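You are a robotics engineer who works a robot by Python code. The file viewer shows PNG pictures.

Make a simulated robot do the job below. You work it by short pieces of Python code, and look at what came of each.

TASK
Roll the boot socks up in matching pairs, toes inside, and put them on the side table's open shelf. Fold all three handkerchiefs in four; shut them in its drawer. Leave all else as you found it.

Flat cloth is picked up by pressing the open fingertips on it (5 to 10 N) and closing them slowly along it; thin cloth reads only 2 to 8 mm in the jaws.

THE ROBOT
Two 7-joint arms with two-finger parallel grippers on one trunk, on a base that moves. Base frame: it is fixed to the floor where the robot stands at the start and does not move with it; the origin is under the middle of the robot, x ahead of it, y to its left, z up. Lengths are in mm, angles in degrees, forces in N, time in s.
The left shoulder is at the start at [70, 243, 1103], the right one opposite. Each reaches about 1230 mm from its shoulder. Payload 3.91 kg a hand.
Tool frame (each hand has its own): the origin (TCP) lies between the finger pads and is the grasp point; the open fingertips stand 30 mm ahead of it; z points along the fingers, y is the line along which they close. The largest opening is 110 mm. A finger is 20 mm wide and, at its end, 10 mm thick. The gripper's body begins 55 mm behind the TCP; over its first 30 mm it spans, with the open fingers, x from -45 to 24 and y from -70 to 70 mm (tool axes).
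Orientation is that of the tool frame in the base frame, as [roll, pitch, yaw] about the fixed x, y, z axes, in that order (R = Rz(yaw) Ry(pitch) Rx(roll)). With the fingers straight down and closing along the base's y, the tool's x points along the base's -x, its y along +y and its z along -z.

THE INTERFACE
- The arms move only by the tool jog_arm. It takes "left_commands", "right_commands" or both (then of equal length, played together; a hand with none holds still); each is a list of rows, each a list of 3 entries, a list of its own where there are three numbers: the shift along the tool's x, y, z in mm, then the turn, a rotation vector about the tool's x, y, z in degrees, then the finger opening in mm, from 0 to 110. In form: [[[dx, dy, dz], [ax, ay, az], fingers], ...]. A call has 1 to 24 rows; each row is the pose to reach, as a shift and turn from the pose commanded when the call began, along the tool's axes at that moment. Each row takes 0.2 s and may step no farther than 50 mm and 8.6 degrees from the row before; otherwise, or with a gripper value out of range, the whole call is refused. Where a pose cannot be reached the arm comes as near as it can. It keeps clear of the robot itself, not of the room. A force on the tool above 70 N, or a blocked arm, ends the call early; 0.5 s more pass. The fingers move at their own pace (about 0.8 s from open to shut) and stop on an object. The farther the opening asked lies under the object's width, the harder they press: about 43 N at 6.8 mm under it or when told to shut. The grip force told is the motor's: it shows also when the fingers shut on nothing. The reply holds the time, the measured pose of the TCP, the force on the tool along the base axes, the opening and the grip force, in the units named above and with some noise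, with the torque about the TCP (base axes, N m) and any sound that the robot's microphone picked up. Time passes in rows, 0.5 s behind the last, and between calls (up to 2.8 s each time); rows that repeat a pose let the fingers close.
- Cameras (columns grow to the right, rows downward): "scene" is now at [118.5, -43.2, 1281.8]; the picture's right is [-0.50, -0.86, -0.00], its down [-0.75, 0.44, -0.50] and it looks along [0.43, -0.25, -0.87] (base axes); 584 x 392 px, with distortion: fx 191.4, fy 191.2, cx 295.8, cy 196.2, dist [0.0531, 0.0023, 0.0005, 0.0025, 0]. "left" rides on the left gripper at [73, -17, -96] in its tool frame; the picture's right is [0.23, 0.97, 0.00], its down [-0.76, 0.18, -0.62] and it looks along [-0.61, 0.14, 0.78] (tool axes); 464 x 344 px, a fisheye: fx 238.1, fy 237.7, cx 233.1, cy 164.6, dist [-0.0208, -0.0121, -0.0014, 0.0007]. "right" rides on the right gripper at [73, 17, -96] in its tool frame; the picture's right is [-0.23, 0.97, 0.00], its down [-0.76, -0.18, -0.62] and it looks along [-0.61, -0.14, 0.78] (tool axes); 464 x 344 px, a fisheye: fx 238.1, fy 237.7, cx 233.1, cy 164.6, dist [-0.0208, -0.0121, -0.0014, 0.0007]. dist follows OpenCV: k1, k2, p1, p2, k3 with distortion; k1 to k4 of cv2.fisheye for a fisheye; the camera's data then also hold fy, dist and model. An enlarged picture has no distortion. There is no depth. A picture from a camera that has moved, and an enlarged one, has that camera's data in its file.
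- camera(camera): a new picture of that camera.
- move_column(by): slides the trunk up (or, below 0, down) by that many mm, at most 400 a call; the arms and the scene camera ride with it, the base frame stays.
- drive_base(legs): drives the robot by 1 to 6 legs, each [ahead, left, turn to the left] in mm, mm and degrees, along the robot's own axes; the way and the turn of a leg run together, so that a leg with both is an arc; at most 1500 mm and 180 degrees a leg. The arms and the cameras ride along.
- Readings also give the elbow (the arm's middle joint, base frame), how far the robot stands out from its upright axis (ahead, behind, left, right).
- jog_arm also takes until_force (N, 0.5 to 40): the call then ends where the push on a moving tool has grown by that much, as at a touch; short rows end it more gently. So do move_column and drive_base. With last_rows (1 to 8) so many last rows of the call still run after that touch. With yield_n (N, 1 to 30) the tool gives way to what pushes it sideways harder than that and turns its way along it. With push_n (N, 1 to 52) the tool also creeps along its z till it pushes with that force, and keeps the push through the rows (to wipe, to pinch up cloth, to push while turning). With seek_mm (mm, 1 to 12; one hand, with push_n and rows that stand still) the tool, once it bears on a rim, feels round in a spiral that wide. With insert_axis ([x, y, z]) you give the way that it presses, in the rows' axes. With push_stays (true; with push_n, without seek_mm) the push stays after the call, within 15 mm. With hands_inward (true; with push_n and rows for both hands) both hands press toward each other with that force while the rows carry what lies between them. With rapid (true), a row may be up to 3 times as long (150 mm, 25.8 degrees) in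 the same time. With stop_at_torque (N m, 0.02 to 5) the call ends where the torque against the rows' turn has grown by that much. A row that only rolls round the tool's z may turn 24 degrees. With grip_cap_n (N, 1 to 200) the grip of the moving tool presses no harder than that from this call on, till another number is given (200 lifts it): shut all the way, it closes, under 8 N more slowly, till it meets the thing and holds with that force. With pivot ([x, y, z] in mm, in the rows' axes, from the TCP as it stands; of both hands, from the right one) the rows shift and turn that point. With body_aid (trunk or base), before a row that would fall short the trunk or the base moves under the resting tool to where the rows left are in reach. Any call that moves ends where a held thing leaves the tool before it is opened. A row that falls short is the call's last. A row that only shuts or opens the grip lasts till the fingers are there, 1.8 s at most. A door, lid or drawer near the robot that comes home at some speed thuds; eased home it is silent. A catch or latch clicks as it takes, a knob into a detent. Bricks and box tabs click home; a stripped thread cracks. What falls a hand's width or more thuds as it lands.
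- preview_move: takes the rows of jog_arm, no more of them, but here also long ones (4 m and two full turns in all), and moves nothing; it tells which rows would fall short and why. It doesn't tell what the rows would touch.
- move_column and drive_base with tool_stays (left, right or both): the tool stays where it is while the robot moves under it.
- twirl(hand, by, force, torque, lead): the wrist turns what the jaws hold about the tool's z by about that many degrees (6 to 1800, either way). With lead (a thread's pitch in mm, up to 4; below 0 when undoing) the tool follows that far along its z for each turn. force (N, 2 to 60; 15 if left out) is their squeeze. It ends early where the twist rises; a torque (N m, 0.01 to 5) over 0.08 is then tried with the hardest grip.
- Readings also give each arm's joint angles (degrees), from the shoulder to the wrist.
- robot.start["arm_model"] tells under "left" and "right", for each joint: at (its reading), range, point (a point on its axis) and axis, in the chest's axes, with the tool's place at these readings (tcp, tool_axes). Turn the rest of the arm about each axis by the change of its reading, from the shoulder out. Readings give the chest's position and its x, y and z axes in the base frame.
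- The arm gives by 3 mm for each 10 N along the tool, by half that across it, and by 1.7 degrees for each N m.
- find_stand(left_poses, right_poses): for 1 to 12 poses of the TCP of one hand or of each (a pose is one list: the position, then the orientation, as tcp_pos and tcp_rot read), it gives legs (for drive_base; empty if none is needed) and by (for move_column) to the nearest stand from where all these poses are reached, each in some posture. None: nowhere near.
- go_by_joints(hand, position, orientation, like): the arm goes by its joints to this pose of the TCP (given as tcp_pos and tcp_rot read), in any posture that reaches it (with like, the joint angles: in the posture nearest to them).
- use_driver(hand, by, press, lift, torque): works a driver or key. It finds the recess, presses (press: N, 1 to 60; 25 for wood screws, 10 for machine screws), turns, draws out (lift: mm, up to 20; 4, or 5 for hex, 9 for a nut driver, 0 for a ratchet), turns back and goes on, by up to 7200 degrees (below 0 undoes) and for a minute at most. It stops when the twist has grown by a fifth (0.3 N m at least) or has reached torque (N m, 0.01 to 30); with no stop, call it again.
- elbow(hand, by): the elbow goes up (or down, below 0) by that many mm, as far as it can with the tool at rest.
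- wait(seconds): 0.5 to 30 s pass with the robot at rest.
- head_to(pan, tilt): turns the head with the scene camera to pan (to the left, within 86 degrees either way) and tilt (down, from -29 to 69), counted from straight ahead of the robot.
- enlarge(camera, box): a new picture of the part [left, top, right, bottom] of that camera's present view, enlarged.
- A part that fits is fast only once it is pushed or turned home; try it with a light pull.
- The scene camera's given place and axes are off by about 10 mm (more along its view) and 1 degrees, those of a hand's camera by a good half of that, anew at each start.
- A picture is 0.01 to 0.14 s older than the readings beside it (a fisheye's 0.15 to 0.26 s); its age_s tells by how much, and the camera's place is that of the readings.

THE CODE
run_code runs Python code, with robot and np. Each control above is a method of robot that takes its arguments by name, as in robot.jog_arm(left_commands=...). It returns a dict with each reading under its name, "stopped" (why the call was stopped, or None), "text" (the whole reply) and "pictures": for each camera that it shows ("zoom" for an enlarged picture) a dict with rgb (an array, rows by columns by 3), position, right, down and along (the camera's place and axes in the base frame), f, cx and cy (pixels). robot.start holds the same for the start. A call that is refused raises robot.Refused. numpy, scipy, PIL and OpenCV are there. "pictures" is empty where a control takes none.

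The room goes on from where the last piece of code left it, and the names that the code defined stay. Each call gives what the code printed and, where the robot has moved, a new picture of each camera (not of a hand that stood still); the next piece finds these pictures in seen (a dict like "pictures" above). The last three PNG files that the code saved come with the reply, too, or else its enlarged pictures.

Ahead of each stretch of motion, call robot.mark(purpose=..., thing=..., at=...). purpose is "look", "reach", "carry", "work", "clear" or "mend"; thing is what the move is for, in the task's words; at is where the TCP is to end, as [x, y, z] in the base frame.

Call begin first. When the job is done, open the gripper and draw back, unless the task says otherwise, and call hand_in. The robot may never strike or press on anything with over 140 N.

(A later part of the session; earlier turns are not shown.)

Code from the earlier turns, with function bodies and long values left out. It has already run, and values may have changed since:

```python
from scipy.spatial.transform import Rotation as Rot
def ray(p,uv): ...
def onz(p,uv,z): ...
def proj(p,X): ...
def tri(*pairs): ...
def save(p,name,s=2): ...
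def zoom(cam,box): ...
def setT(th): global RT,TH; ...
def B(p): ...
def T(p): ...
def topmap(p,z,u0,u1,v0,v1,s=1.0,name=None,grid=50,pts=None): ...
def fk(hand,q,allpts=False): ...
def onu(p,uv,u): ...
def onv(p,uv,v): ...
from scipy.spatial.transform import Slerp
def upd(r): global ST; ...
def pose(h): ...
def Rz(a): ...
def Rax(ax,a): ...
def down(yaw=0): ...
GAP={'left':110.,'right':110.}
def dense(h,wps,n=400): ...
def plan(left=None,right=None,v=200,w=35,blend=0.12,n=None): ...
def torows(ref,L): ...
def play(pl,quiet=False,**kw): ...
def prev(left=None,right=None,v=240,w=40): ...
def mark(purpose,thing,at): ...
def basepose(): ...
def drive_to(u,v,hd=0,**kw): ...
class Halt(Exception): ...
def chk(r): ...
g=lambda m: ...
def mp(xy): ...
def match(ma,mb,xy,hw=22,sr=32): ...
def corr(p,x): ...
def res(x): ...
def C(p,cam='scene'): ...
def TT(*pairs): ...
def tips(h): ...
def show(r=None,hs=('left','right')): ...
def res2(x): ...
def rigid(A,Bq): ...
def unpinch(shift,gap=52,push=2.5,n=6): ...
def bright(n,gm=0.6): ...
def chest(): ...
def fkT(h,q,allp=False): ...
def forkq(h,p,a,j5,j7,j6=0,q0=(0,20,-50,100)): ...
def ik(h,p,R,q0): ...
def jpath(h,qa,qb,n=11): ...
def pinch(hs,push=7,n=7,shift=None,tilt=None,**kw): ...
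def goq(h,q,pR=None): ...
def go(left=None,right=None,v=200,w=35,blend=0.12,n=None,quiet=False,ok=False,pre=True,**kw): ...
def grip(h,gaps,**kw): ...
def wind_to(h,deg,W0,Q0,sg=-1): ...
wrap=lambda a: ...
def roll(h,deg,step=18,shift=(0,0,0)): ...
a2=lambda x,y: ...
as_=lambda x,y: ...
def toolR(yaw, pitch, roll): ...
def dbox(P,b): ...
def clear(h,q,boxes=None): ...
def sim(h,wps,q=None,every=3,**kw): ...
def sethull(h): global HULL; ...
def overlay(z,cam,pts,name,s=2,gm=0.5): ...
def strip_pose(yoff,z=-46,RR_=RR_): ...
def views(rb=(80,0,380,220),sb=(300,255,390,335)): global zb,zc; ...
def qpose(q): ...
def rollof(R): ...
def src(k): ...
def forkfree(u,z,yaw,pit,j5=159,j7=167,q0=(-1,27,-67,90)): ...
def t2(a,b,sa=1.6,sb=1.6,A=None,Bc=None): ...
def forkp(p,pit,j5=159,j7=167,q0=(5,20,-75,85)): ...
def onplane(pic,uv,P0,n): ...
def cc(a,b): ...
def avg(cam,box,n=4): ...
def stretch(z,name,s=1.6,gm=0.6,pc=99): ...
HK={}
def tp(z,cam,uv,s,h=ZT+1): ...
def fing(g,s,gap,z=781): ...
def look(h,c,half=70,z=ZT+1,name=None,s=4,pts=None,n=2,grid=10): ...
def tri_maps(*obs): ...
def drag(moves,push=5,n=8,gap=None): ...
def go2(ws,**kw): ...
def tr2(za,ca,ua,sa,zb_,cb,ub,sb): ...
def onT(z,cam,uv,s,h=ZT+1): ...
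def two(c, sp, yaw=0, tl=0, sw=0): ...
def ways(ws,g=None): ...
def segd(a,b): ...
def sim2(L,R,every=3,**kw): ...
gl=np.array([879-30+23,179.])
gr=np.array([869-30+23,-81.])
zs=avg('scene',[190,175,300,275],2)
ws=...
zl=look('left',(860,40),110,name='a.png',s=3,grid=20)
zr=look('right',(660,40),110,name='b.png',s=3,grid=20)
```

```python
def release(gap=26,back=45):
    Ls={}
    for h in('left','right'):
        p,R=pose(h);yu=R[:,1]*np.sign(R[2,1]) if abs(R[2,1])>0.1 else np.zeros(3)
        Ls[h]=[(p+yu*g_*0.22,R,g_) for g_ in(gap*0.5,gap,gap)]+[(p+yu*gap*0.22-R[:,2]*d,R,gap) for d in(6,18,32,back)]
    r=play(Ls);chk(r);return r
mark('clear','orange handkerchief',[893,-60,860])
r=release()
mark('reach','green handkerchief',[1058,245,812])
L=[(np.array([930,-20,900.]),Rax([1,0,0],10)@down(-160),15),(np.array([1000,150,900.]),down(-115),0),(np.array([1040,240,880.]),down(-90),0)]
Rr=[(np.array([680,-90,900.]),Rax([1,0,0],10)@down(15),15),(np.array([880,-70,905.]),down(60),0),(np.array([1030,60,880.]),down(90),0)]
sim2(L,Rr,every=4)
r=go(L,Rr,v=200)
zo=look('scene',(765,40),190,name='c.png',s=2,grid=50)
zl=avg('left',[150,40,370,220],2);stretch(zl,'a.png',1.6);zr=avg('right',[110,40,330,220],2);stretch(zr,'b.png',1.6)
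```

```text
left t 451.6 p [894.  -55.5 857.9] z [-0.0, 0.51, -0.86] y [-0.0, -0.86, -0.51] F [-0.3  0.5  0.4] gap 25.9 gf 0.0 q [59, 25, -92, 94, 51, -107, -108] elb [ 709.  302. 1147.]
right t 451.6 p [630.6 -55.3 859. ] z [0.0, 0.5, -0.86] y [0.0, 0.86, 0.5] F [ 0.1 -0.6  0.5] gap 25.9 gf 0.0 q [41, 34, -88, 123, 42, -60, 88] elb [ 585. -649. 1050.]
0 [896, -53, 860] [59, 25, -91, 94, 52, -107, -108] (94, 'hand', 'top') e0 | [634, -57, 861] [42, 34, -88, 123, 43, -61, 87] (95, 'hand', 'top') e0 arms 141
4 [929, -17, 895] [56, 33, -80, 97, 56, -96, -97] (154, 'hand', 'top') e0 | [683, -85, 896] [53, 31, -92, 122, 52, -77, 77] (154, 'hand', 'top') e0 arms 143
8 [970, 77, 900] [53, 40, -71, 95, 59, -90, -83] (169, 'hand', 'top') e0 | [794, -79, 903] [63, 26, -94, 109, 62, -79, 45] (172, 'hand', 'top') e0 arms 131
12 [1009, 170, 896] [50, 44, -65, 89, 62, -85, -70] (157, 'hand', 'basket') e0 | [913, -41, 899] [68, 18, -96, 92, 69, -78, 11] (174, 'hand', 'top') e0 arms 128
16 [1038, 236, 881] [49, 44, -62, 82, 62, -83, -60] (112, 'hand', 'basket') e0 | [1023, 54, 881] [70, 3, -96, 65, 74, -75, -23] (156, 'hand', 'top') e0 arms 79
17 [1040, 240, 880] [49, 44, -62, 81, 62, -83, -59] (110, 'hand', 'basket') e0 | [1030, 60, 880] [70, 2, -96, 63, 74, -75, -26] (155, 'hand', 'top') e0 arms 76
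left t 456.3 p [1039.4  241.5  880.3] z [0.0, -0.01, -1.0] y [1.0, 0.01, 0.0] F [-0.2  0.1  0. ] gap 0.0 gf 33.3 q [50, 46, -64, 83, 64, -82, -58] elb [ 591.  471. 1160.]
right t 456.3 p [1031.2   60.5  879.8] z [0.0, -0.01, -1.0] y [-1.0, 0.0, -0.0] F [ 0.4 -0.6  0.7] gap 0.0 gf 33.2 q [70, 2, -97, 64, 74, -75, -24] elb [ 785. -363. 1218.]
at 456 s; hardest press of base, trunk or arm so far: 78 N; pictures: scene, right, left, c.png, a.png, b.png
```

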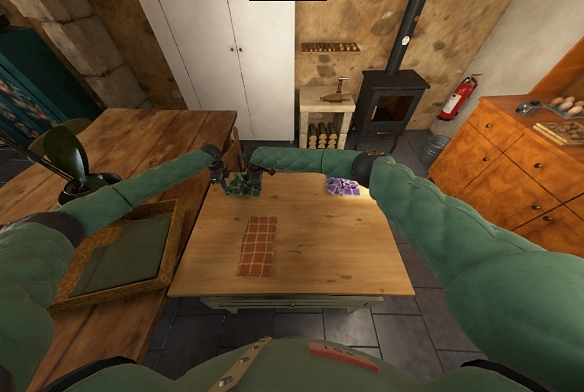

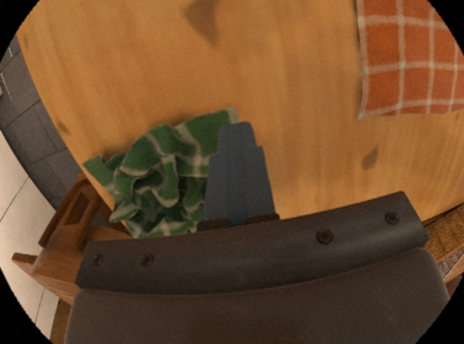

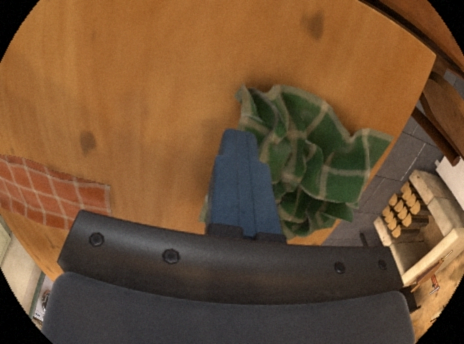

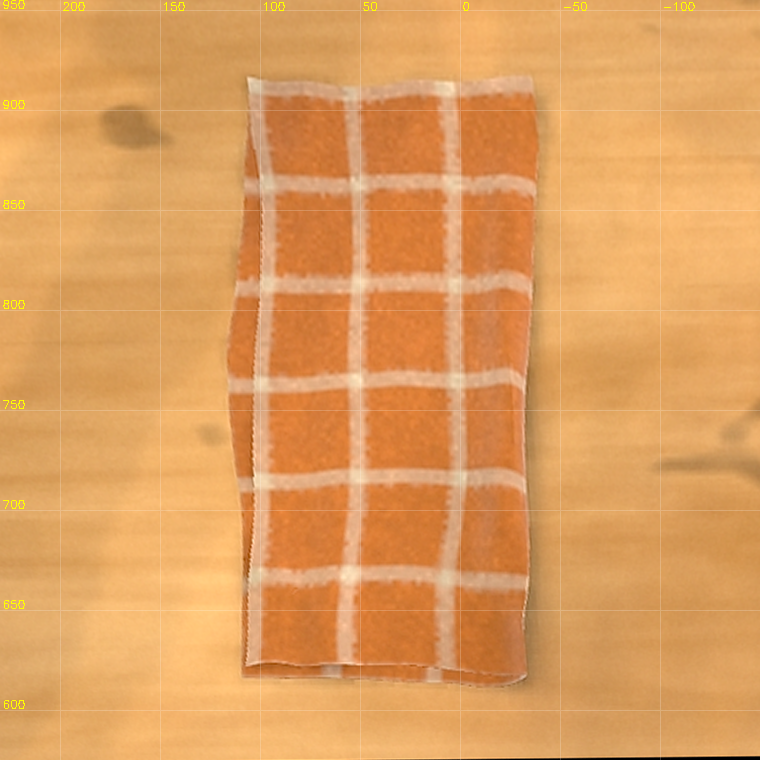

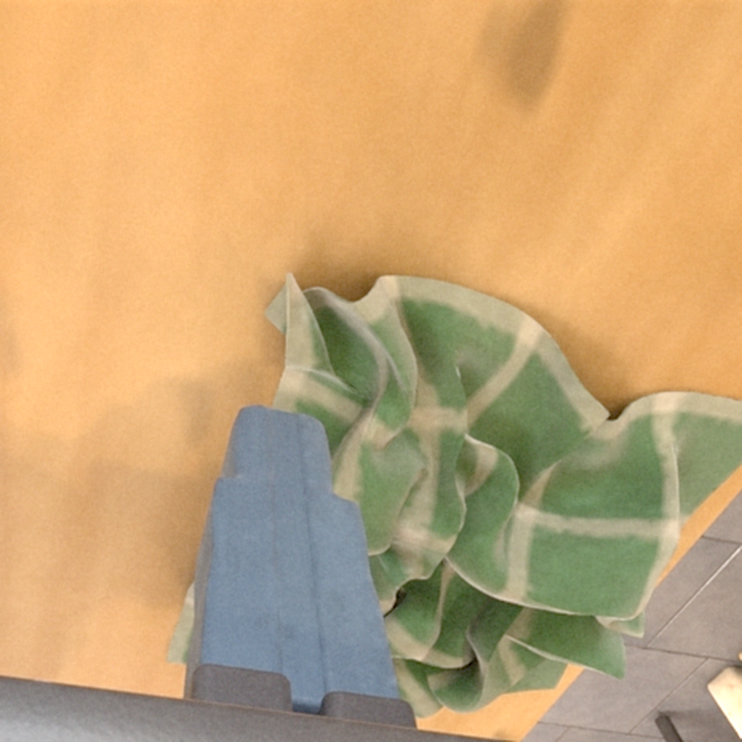

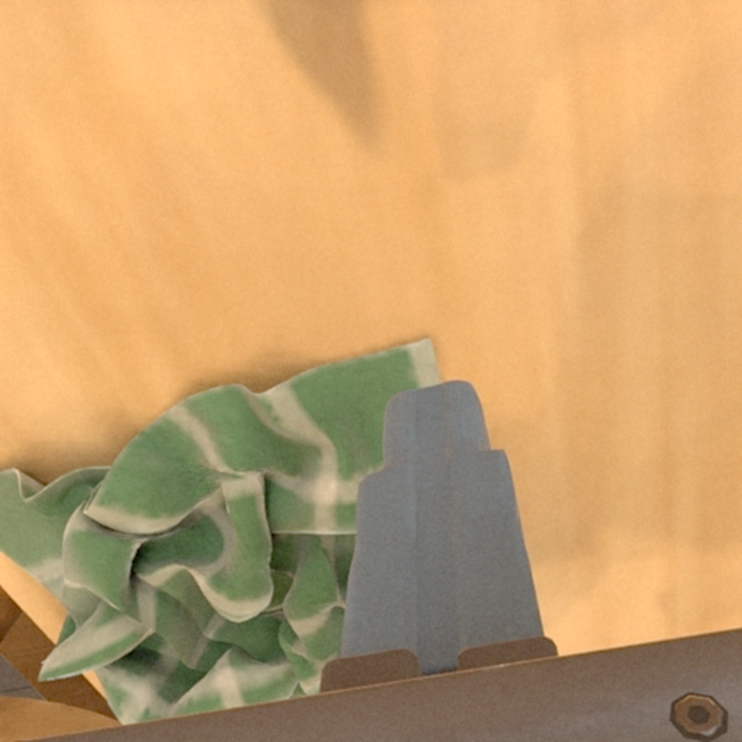

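```python
print('tip',tr2(HK['green'],'scene',(86,525),1.7,zl,'left',(290,273),1.6))
print('low',tr2(HK['green'],'scene',(176,575),1.7,zl,'left',(266,312),1.6))
print('s1 near',tr2(HK['green'],'scene',(255,540),1.7,zl,'left',(283,375),1.6))
print('left ripple',tr2(HK['green'],'scene',(97,455),1.7,zl,'left',(384,277),1.6))
print('R',tr2(HK['green'],'scene',(832,586),1.7,zr,'right',(430,339),1.6),onT(zr,'right',(430,339),1.6))
z=avg('left',[215,70,285,140],3);stretch(z,'a.png',1.6)
```

```text
tip (array([1040.4,  262.2,  799.7]), array([2.4, 2.4]))
low (array([1038.7,  243. ,  782.2]), array([2., 2.]))
s1 near (array([1049.1,  224.1,  784.4]), array([1.4, 1.4]))
left ripple (array([1066.1,  266. ,  799.5]), array([1.4, 1.4]))
R (array([1032.6,   70.3,  783.3]), array([2., 2.])) [1033.3   73.5  781. ]
at 456 s; hardest press of base, trunk or arm so far: 78 N; pictures: a.png
```

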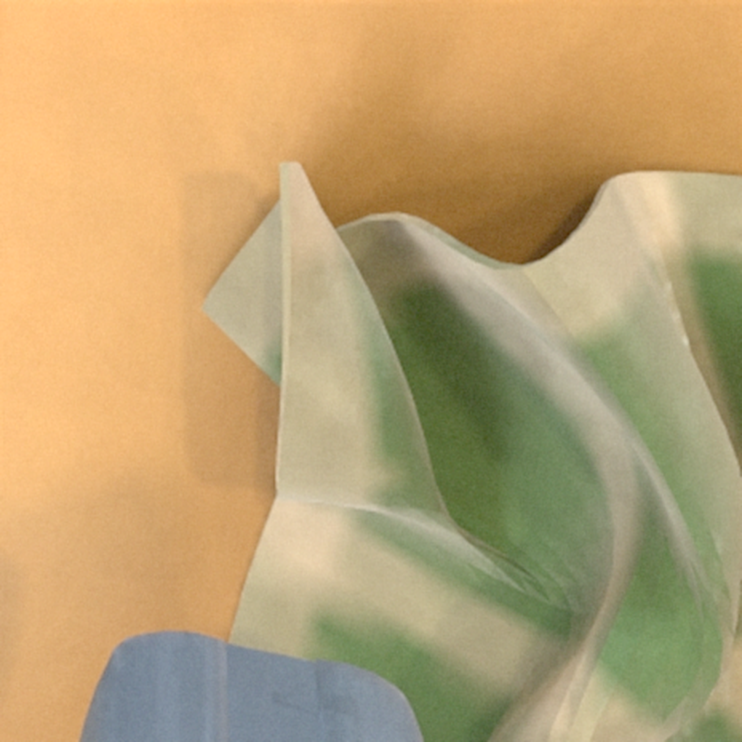

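```python
gl=np.array([1056,246.]);gr=np.array([1047,85.])
mark('reach','green handkerchief',np.r_[gl,813])
r=go([(np.r_[gl,840],),(np.r_[gl,826],)],[(np.r_[gr,840],),(np.r_[gr,822],)],v=100,quiet=True)
r=go([(np.r_[gl,809],)],[(np.r_[gr,805],)],v=20,until_force=2.5,ok=True)
mark('work','green handkerchief',[950,255,812])
def drag(moves,push=5,n=8,gap=None,wait=2):
    a={}
    for h,(d,dyaw) in moves.items():
        p,R=pose(h);w=np.ones(n);w[0]=w[-1]=.5;c=np.r_[np.zeros(wait),np.cumsum(w)/w.sum()]
        L=[(p+np.r_[np.array(d,float)*x,0],Rz(dyaw*x)@R,GAP[h] if gap is None else gap) for x in c]
        rows=torows((p,R),L)
        for q in rows: q[0][2]=0
        a[h+'_commands']=rows
    r=upd(robot.jog_arm(push_n=push,**a));show(r,tuple(moves));chk(r);return r
r=drag({'left':((-102,14),0),'right':((-103,-58),6)},push=5,n=10,wait=3)
zs=look('scene',(1075,150),190,name='c.png',s=2.2,grid=50)
zl=avg('left',[190,50,440,260],2);stretch(zl,'a.png',1.5);zr=avg('right',[30,50,280,260],2);stretch(zr,'b.png',1.5)
```

```text
STOPPED: stopped in row 6 (right hand): the force on the tool changed by as much as was asked; the commanded pose now lies on the row's line, as far along as the tool got
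left t 459.6 p [1055.6  246.2  815.3] z [0.0, -0.01, -1.0] y [1.0, 0.01, 0.0] F [-0.3 -0.2  0. ] gap 0.0 gf 33.3 q [48, 42, -64, 75, 62, -78, -61] elb [ 601.  444. 1135.]
right t 459.6 p [1046.8   85.4  811.5] z [-0.0, -0.01, -1.0] y [-1.0, 0.0, -0.0] F [ 0.3 -1.1  2.1] gap 0.0 gf 33.6 q [66, -4, -98, 51, 74, -71, -30] elb [ 766. -303. 1184.]
left t 462.7 p [955.1 260.1 812.2] z [0.01, -0.01, -1.0] y [1.0, 0.01, 0.01] F [ 0.9 -0.3  5.5] gap 0.0 gf 33.0 q [42, 51, -63, 89, 61, -76, -55] elb [ 529.  504. 1141.]
right t 462.7 p [944.1  27.8 811.6] z [0.0, -0.0, -1.0] y [-0.99, -0.1, -0.0] F [1.4 0.2 6.3] gap 0.0 gf 33.5 q [65, 8, -100, 76, 68, -72, -22] elb [ 766. -416. 1174.]
at 463 s; hardest press of base, trunk or arm so far: 78 N; pictures: scene, right, left, c.png, a.png, b.png
```

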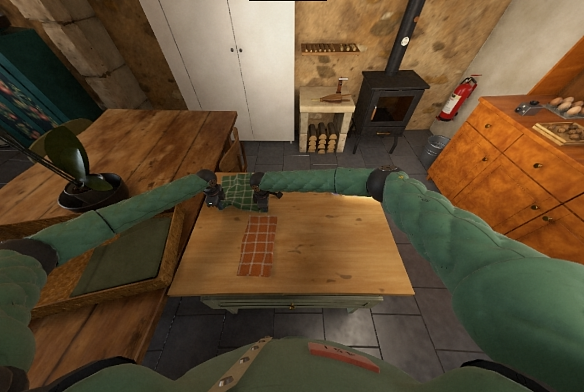

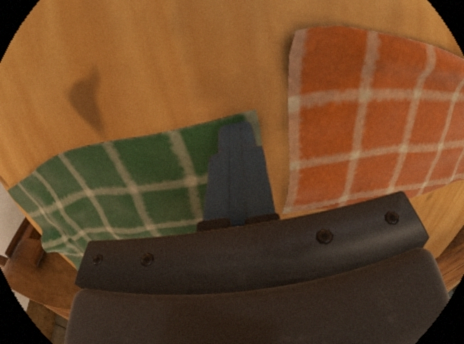

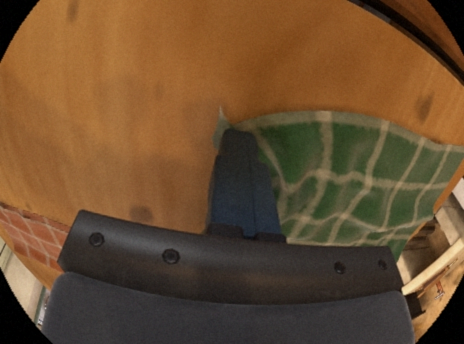

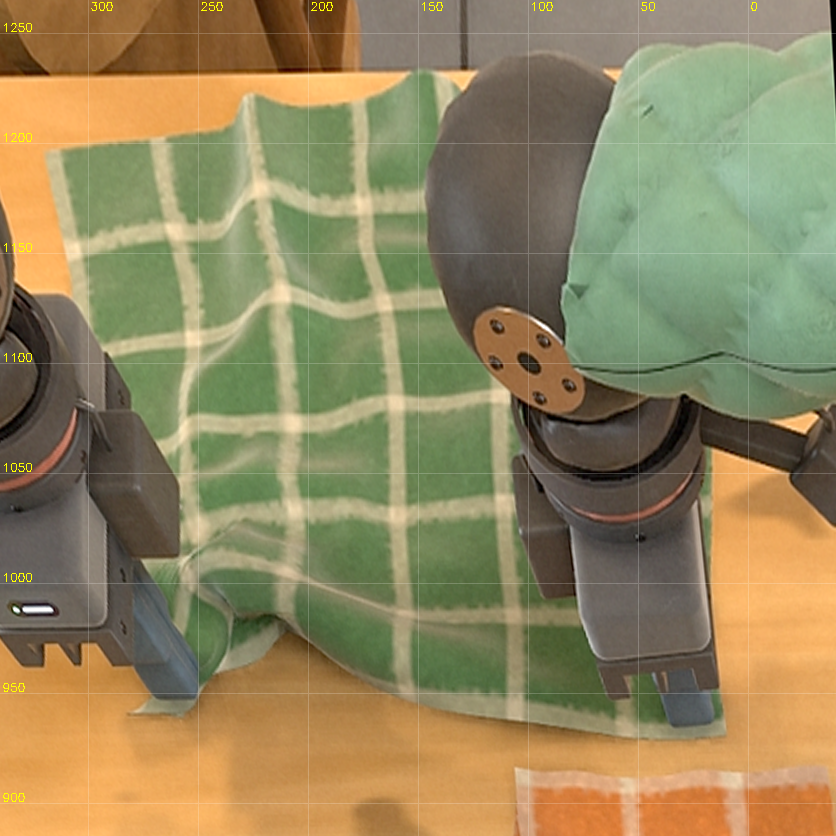

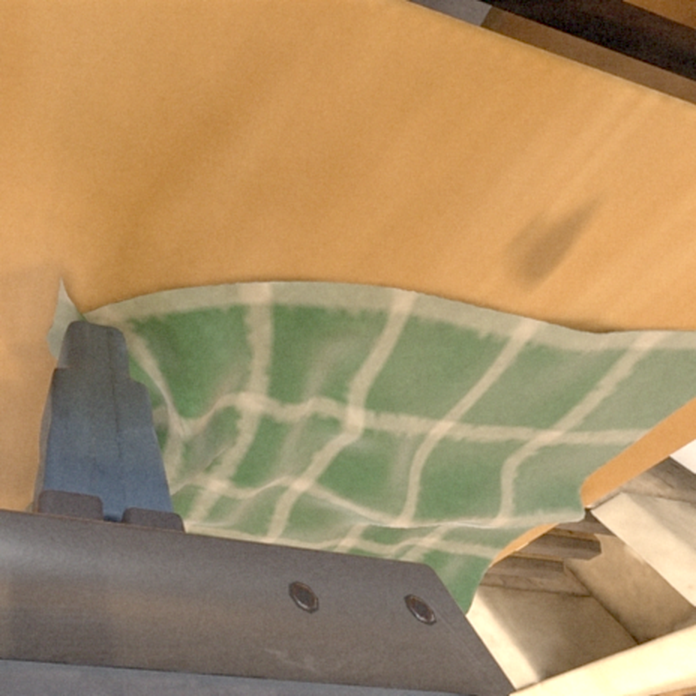

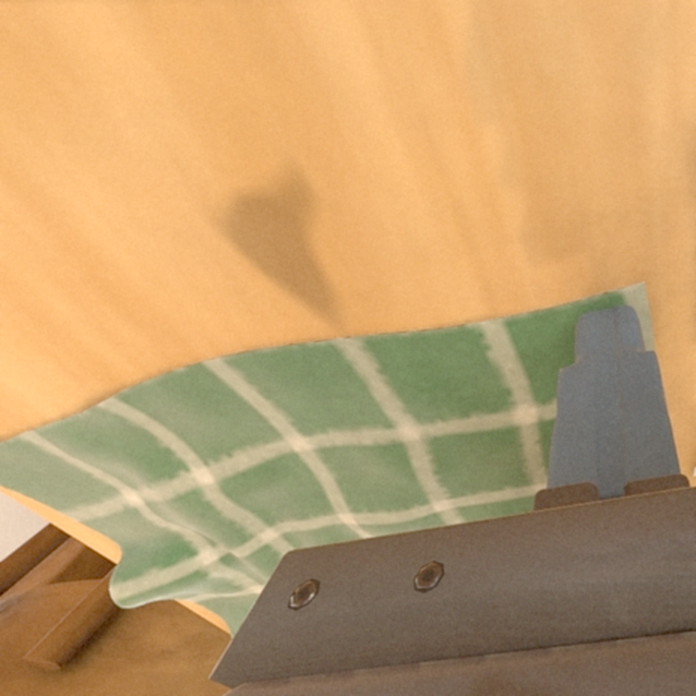

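```python
EL=[onT(zl,'left',uv,1.5)[:2] for uv in((260,283),(405,291),(533,321),(650,332))];print(EL,onT(zl,'left',(360,395),1.5))
ER=[onT(zr,'right',uv,1.5)[:2] for uv in((643,283),(490,321),(345,339),(212,359),(104,402),(25,433))];print(ER,onT(zr,'right',(295,443),1.5))
zl2=look('left',(1060,280),80,name='a.png',s=4,grid=20);zr2=look('right',(1075,40),80,name='b.png',s=4,grid=20)
```

```text
[array([1004.7,  291.4]), array([1051.7,  299.6]), array([1101.8,  300. ]), array([1145.2,  305.7])] [1065.2  257.7  781. ]
[array([930. ,  13.6]), array([981.9,  20.4]), array([1033.7,   20.6]), array([1085. ,   22.1]), array([1140.4,   35.1]), array([1186.6,   45.7])] [1080.3   66.2  781. ]
at 463 s; hardest press of base, trunk or arm so far: 78 N; pictures: a.png, b.png
```

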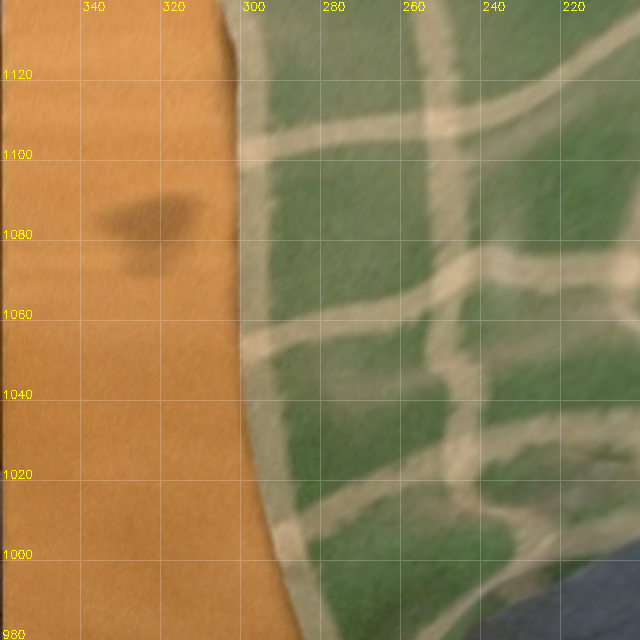

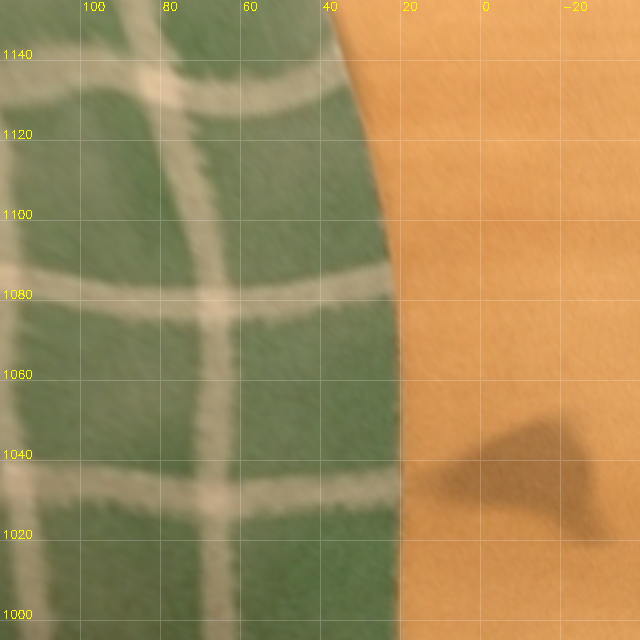

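```python
def hop(gl,Rl,gr,Rr,gap,zt=822,up=28):
    pl_,R0l=pose('left');pr_,R0r=pose('right')
    def w(p,R0,g,R): return [(p+[0,0,12],R0,GAP_[0]),(np.r_[p[:2]*0.6+g*0.4,p[2]+up],Slerp([0,1],Rot.from_matrix(np.array([R0,R])))(0.5).as_matrix(),gap),(np.r_[g,zt+up-10],R,gap),(np.r_[g,zt],R,gap)]
    GAP_=[GAP['left']];L=w(pl_,R0l,gl,Rl);GAP_=[GAP['right']];R=w(pr_,R0r,gr,Rr)
    return go(L,R,v=130,quiet=True)
def touch2(gl,gr,z=805,f=2.5): return go([(np.r_[gl,z],)],[(np.r_[gr,z],)],v=20,until_force=f,ok=True)
gl=np.array([1056,287.]);gr=np.array([1083,35.])
mark('reach','green handkerchief',np.r_[gl,811])
r=hop(gl,down(-87),gr,down(96),64)
r=touch2(gl,gr)
r=pinch(('left','right'),push=7,n=10)
zl=avg('left',[160,60,320,200],2);stretch(zl,'a.png',1.3);zr=avg('right',[160,60,320,200],2);stretch(zr,'b.png',1.3)
```

```text
STOPPED: stopped in row 5 (right hand): the force on the tool changed by as much as was asked; the commanded pose now lies on the row's line, as far along as the tool got
left t 466.5 p [1055.7  286.9  811.4] z [-0.0, 0.0, -1.0] y [1.0, 0.05, -0.0] F [-0.8  0.1  1.6] gap 64.4 gf 0.2 q [47, 43, -62, 72, 62, -78, -62] elb [ 591.  453. 1135.]
right t 466.5 p [1082.5   35.4  811.5] z [-0.0, -0.01, -1.0] y [-0.99, -0.1, 0.0] F [-0.3 -1.   2.1] gap 64.0 gf 0.0 q [66, -1, -95, 49, 73, -71, -42] elb [ 768. -327. 1181.]
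left t 474.2 p [1055.9  286.6  811.2] z [-0.0, -0.0, -1.0] y [1.0, 0.05, -0.0] F [-1.4 -0.6  6.5] gap 2.9 gf 42.9 q [47, 43, -62, 72, 62, -77, -63] elb [ 592.  452. 1134.]
right t 474.2 p [1083.3   35.3  811.3] z [-0.0, 0.0, -1.0] y [-0.99, -0.11, 0.0] F [-0.9 -1.3  7.1] gap 9.0 gf 20.2 q [66, -2, -94, 48, 74, -71, -42] elb [ 767. -325. 1180.]
at 474 s; hardest press of base, trunk or arm so far: 78 N; pictures: scene, right, left, a.png, b.png
```

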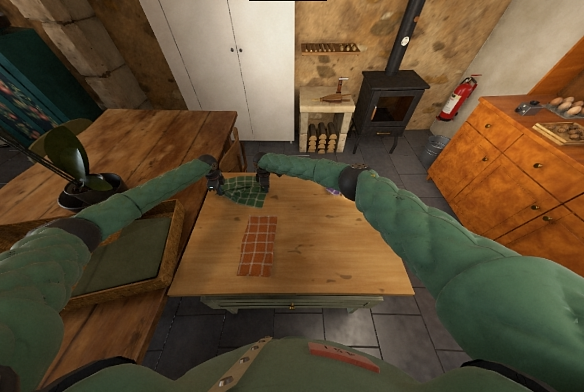

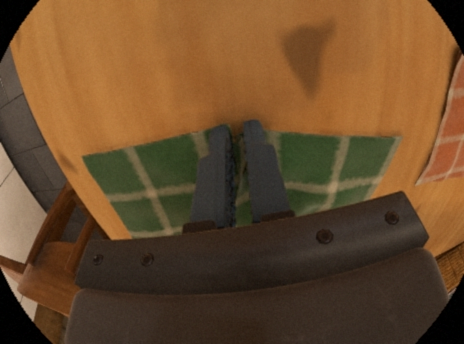

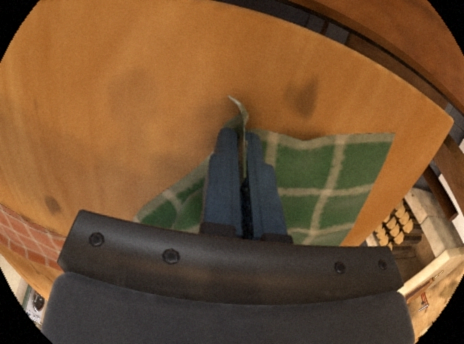

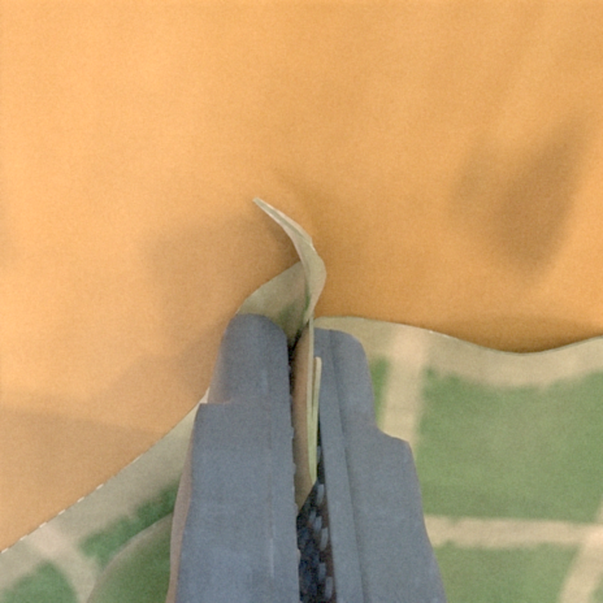

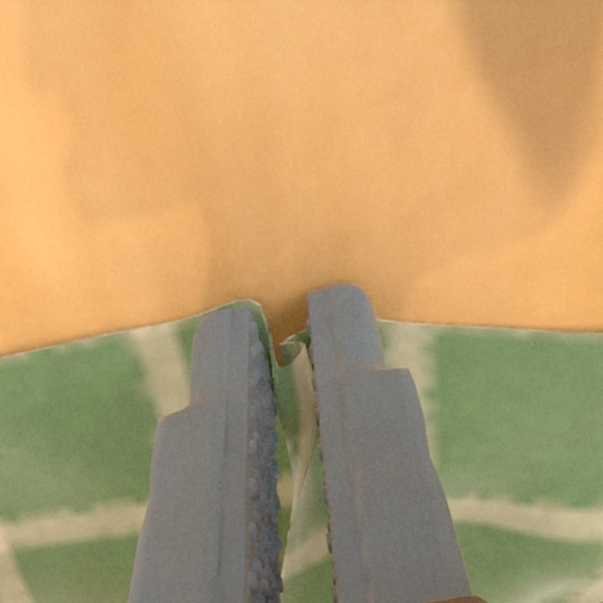

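```python
zs=avg('scene',[200,160,285,220],2);stretch(zs,'c.png',1.7,0.7)
zl=look('left',(1050,250),110,name='a.png',s=3,grid=20)
zr=avg('right',[200,90,280,170],2);stretch(zr,'b.png',1.3)
r=upd(robot.wait(seconds=0.5));show(r)
```

```text
left t 474.7 p [1055.9  286.6  811.2] z [-0.0, -0.0, -1.0] y [1.0, 0.05, -0.0] F [-1.2 -0.7  6.4] gap 2.9 gf 43.1 q [47, 43, -62, 72, 62, -77, -63] elb [ 592.  452. 1134.]
right t 474.7 p [1083.3   35.3  811.3] z [-0.0, 0.0, -1.0] y [-0.99, -0.11, 0.0] F [-0.9 -1.3  7.1] gap 9.0 gf 20.2 q [66, -2, -94, 48, 74, -71, -42] elb [ 767. -325. 1180.]
at 475 s; hardest press of base, trunk or arm so far: 78 N; pictures: scene, c.png, a.png, b.png
```

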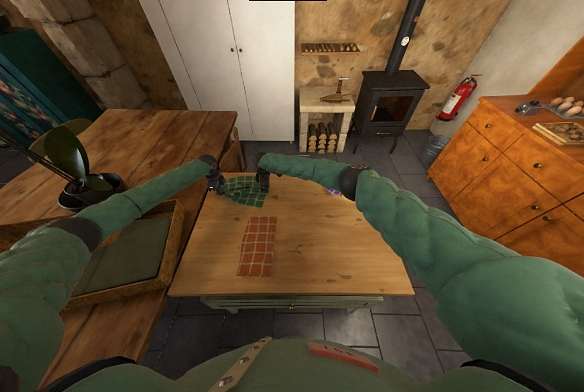

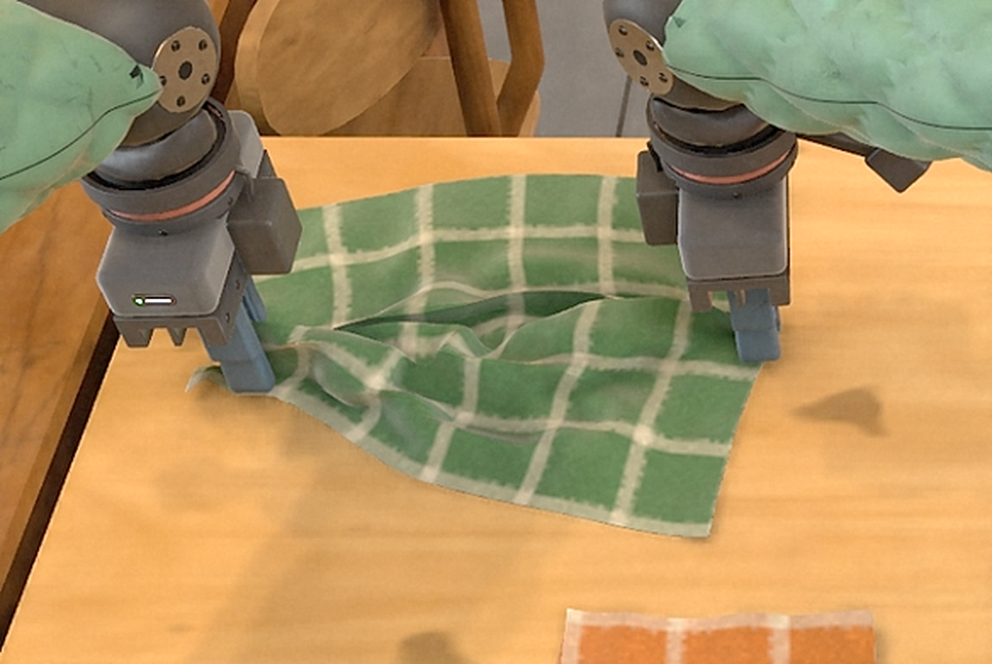

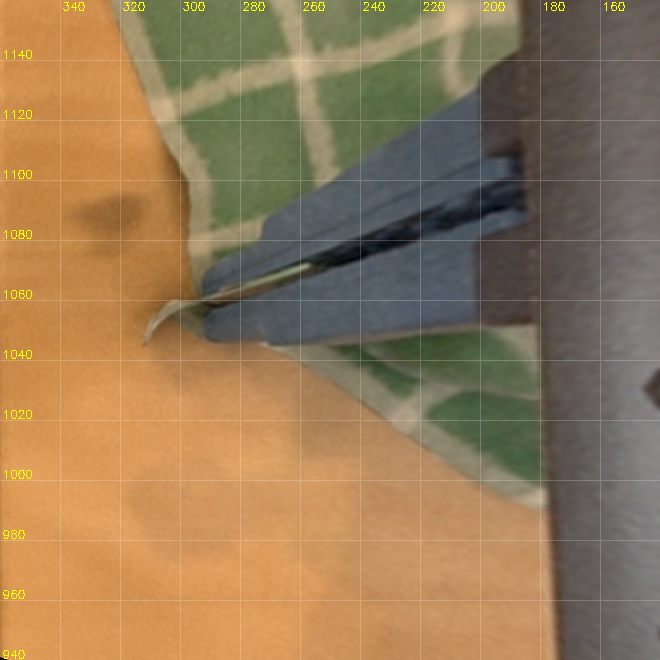

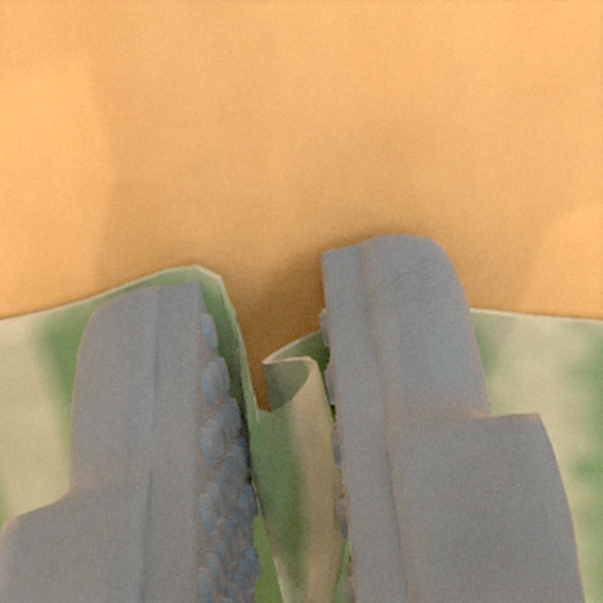

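```python
mark('mend','green handkerchief',[1003,284,811])
r=unpinch({'left':-53},gap=108,push=5,n=9)
pl_,Rl=pose('left')
r=go([(pl_+[0,0,20],Rl,108),(pl_+[0,0,50],Rl,108)],v=120)
zl=look('left',(1010,260),110,name='a.png',s=3,grid=20)
zs=avg('scene',[200,160,285,220],2);stretch(zs,'c.png',1.7,0.7)
```

```text
left t 477.2 p [1003.2  283.6  811.3] z [0.0, -0.0, -1.0] y [1.0, 0.05, -0.0] F [0.8 0.7 3.3] gap 107.7 gf 0.1 q [44, 48, -62, 81, 61, -77, -58] elb [ 554.  484. 1135.]
left t 478.4 p [1002.3  283.8  859.7] z [-0.0, -0.0, -1.0] y [1.0, 0.05, -0.0] F [-0.5  0.2 -0.3] gap 107.7 gf 0.0 q [45, 50, -60, 85, 63, -81, -57] elb [ 551.  498. 1153.]
at 478 s; hardest press of base, trunk or arm so far: 78 N; pictures: scene, left, a.png, c.png
```

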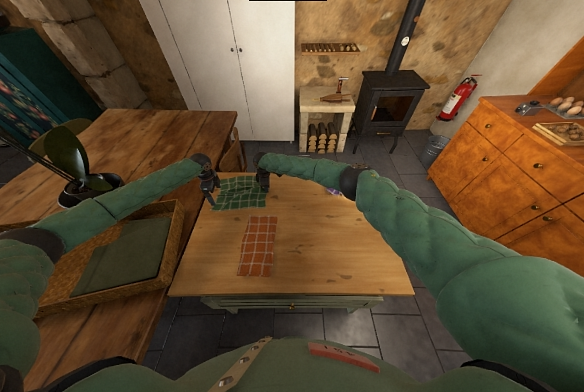

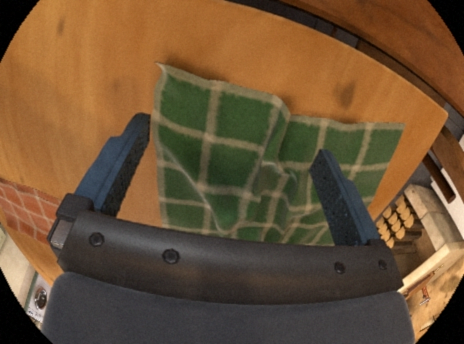

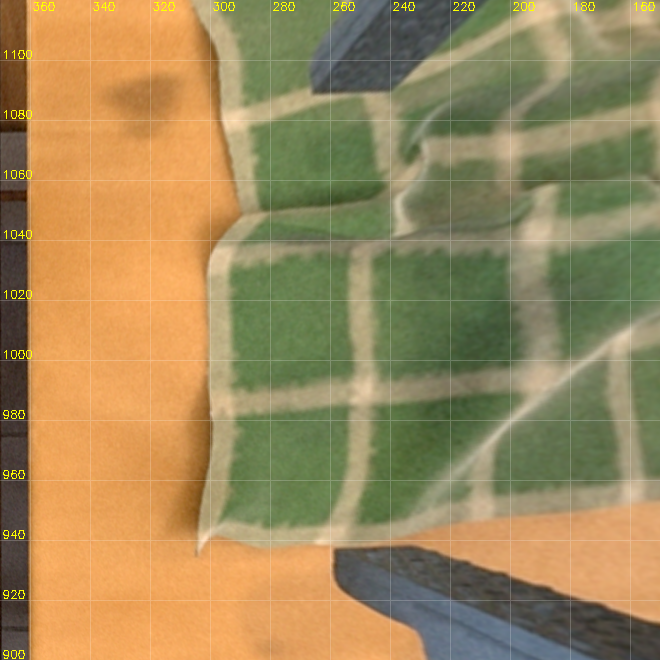

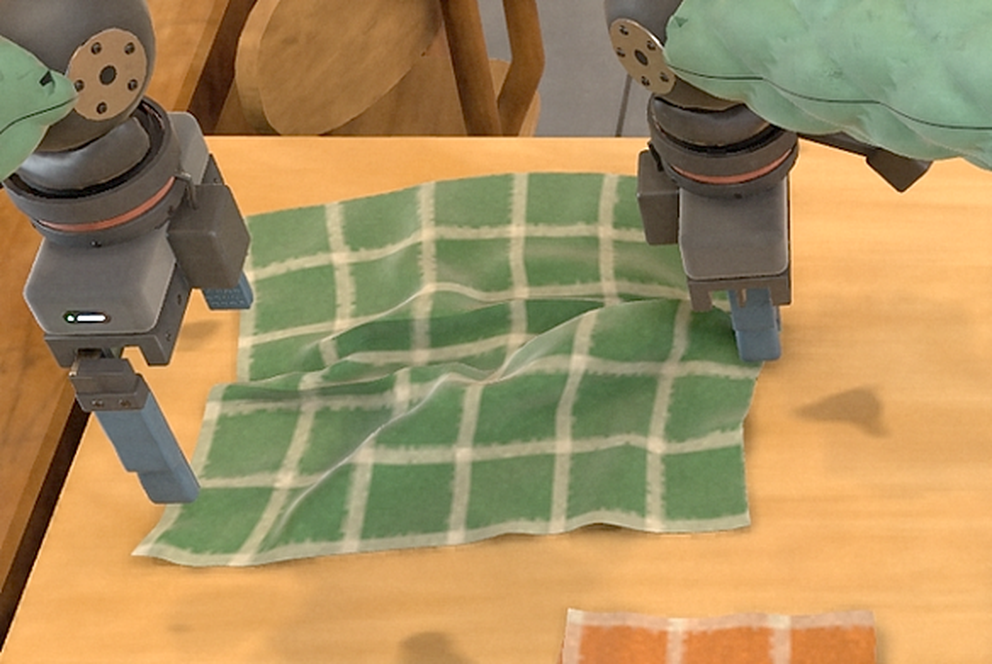

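```python
gl=np.array([1042,287.])
mark('mend','green handkerchief',np.r_[gl,811])
r=go([(np.r_[gl-[8,0],850],down(-88),46),(np.r_[gl,824],down(-88),46)],v=110,quiet=True)
r=go([(np.r_[gl,806],)],v=20,until_force=3,ok=True)
def spread(h,g1,sh,push=5,n=7):
    g0=GAP[h];rows=[[[0,0,0],[0,0,0],g0]]+[[[0,round(sh*x,2),0],[0,0,0],round(g0+(g1-g0)*x,1)] for x in np.linspace(0,1,n+1)[1:]];GAP[h]=g1
    r=upd(robot.jog_arm(push_n=push,**{h+'_commands':rows}));show(r,(h,));chk(r);return r
r=spread('left',96,25,push=6)
zl=look('left',(1070,260),110,name='a.png',s=3,grid=20)
zs=avg('scene',[200,160,285,220],2);stretch(zs,'c.png',1.7,0.7)
```

```text
STOPPED: stopped in row 6 (left hand): the force on the tool changed by as much as was asked; the commanded pose now lies on the row's line, as far along as the tool got
left t 481.7 p [1042.6  286.9  811.5] z [-0.01, 0.0, -1.0] y [1.0, 0.04, -0.01] F [-0.1  0.5  0.3] gap 46.3 gf 0.0 q [46, 44, -61, 75, 61, -78, -62] elb [ 581.  460. 1132.]
left t 483.7 p [1066.9  288.5  811.2] z [-0.0, -0.0, -1.0] y [1.0, 0.04, -0.0] F [-1.7  0.3  4.5] gap 96.5 gf 0.1 q [47, 42, -61, 70, 62, -78, -65] elb [ 597.  444. 1131.]
at 484 s; hardest press of base, trunk or arm so far: 78 N; pictures: scene, left, a.png, c.png
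```

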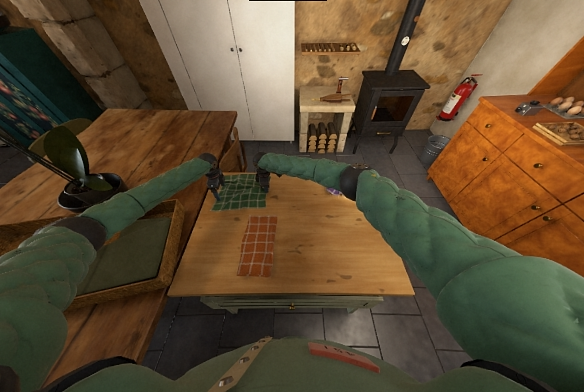

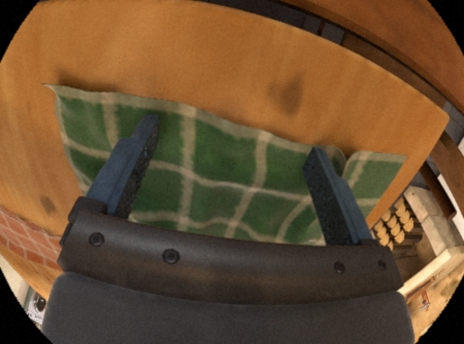

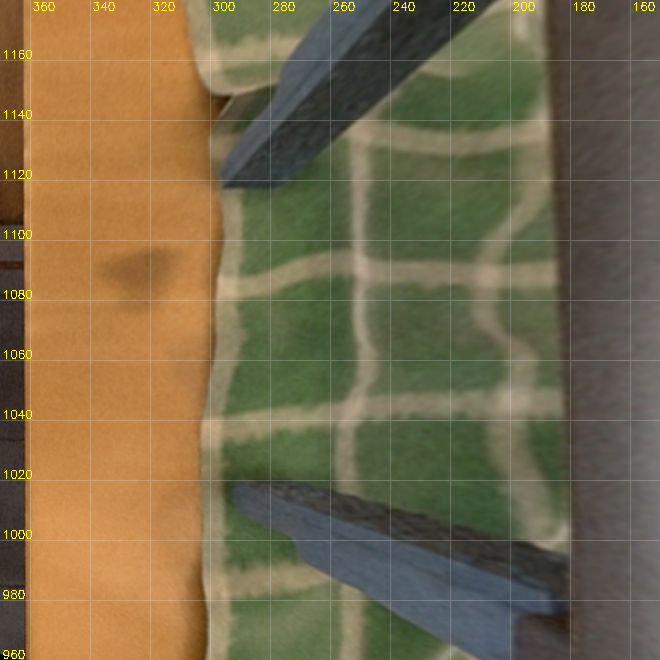

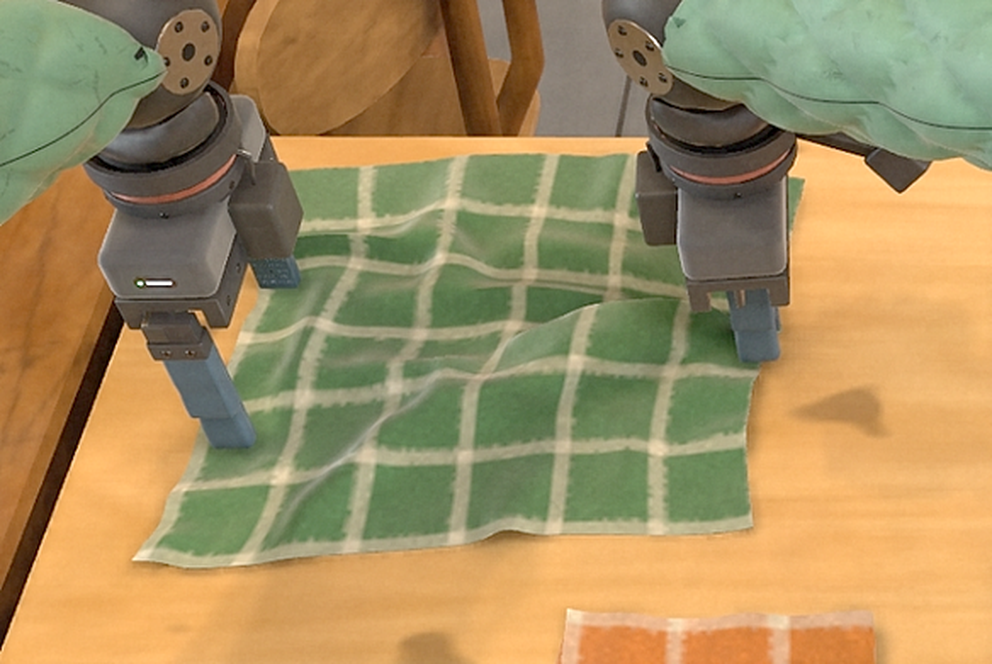

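```python
pl_,Rl=pose('left');gl=np.array([1085.5,284.])
mark('reach','green handkerchief',np.r_[gl,811])
Ll=[(pl_+[0,0,9],Rl,96),(np.r_[pl_[:2]*.6+gl*.4,826],Rl,84),(np.r_[gl,826],Rl,64),(np.r_[gl,824],Rl,64),(np.r_[gl,819],Rl,64)]
chk(play({'left':Ll},quiet=True))
r=go([(np.r_[gl,806],)],v=20,until_force=3,ok=True)
r=pinch(('left',),push=7,n=10)
zl=avg('left',[160,60,320,200],2);stretch(zl,'a.png',1.3)
zs=avg('scene',[200,160,285,220],2);stretch(zs,'c.png',1.5,0.7)
```

```text
STOPPED: stopped in row 4 (left hand): the force on the tool changed by as much as was asked; the commanded pose now lies on the row's line, as far along as the tool got
left t 486.5 p [1085.7  283.6  811.2] z [-0.0, 0.0, -1.0] y [1.0, 0.04, -0.0] F [-0.5  0.4  1.3] gap 64.4 gf 0.1 q [49, 40, -61, 67, 61, -78, -66] elb [ 612.  429. 1130.]
left t 491.3 p [1085.8  283.5  811.1] z [0.0, 0.0, -1.0] y [1.0, 0.03, 0.0] F [0.5 0.4 7. ] gap 2.2 gf 43.5 q [48, 40, -60, 67, 61, -78, -66] elb [ 612.  429. 1129.]
at 491 s; hardest press of base, trunk or arm so far: 78 N; pictures: scene, left, a.png, c.png
```

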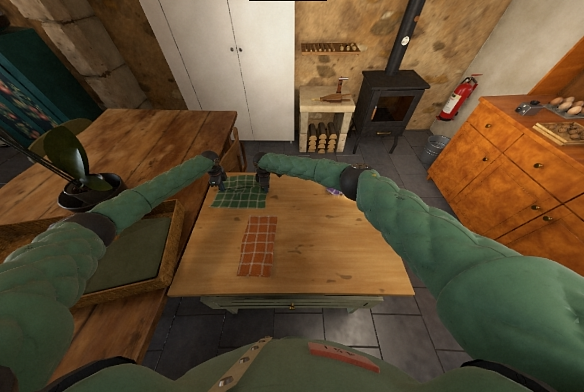

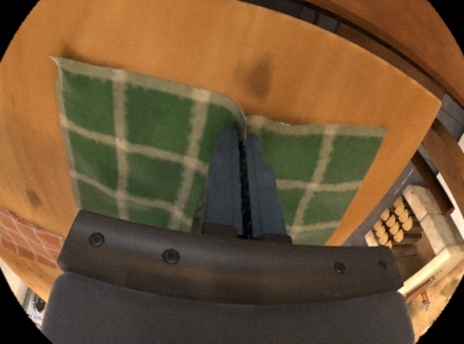

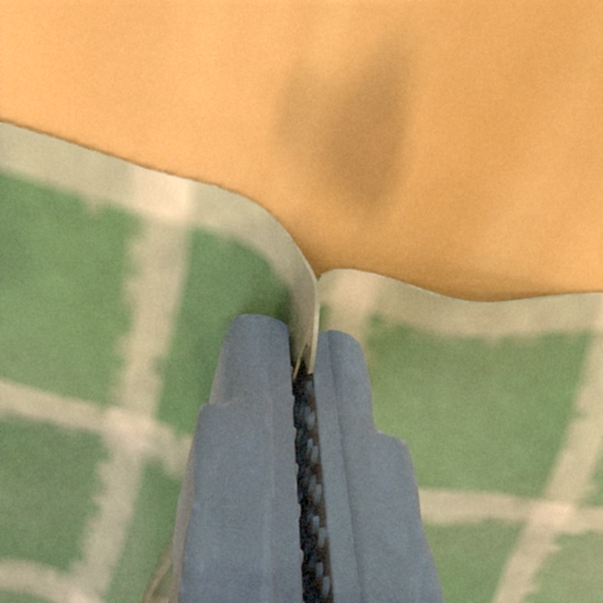

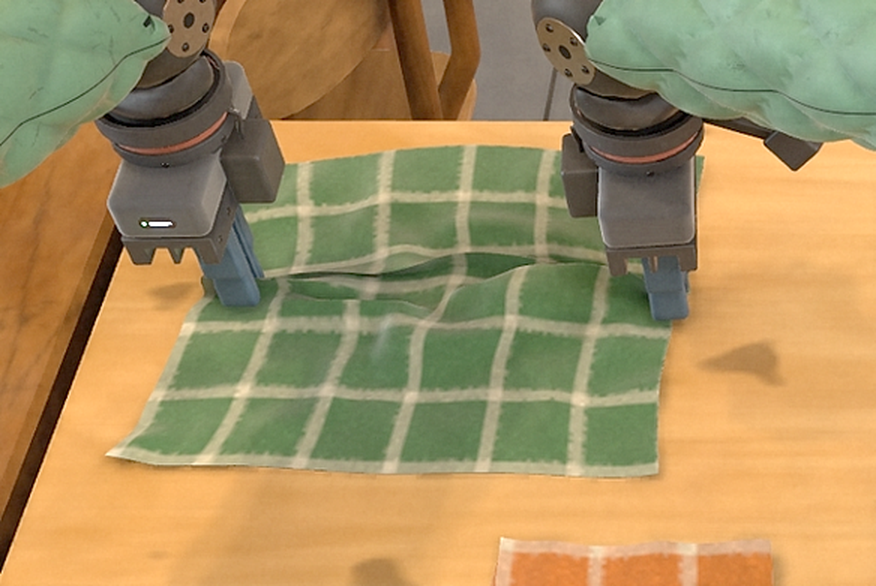

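```python
zl=look('left',(1085,265),150,name='a.png',s=2.4,grid=20);zr=look('right',(1083,55),150,name='b.png',s=2.4,grid=20);show()
```

```text
left t 491.3 p [1085.8  283.5  811.1] z [0.0, 0.0, -1.0] y [1.0, 0.03, 0.0] F [0.5 0.4 7. ] gap 2.2 gf 43.5 q [48, 40, -60, 67, 61, -78, -66] elb [ 612.  429. 1129.]
right t 491.3 p [1081.9   35.2  812.1] z [-0.0, -0.0, -1.0] y [-0.99, -0.1, 0.0] F [ 0.2 -0.6  1.3] gap 8.7 gf 19.5 q [66, -1, -94, 49, 73, -71, -42] elb [ 767. -329. 1180.]
at 491 s; hardest press of base, trunk or arm so far: 78 N; pictures: a.png, b.png
```

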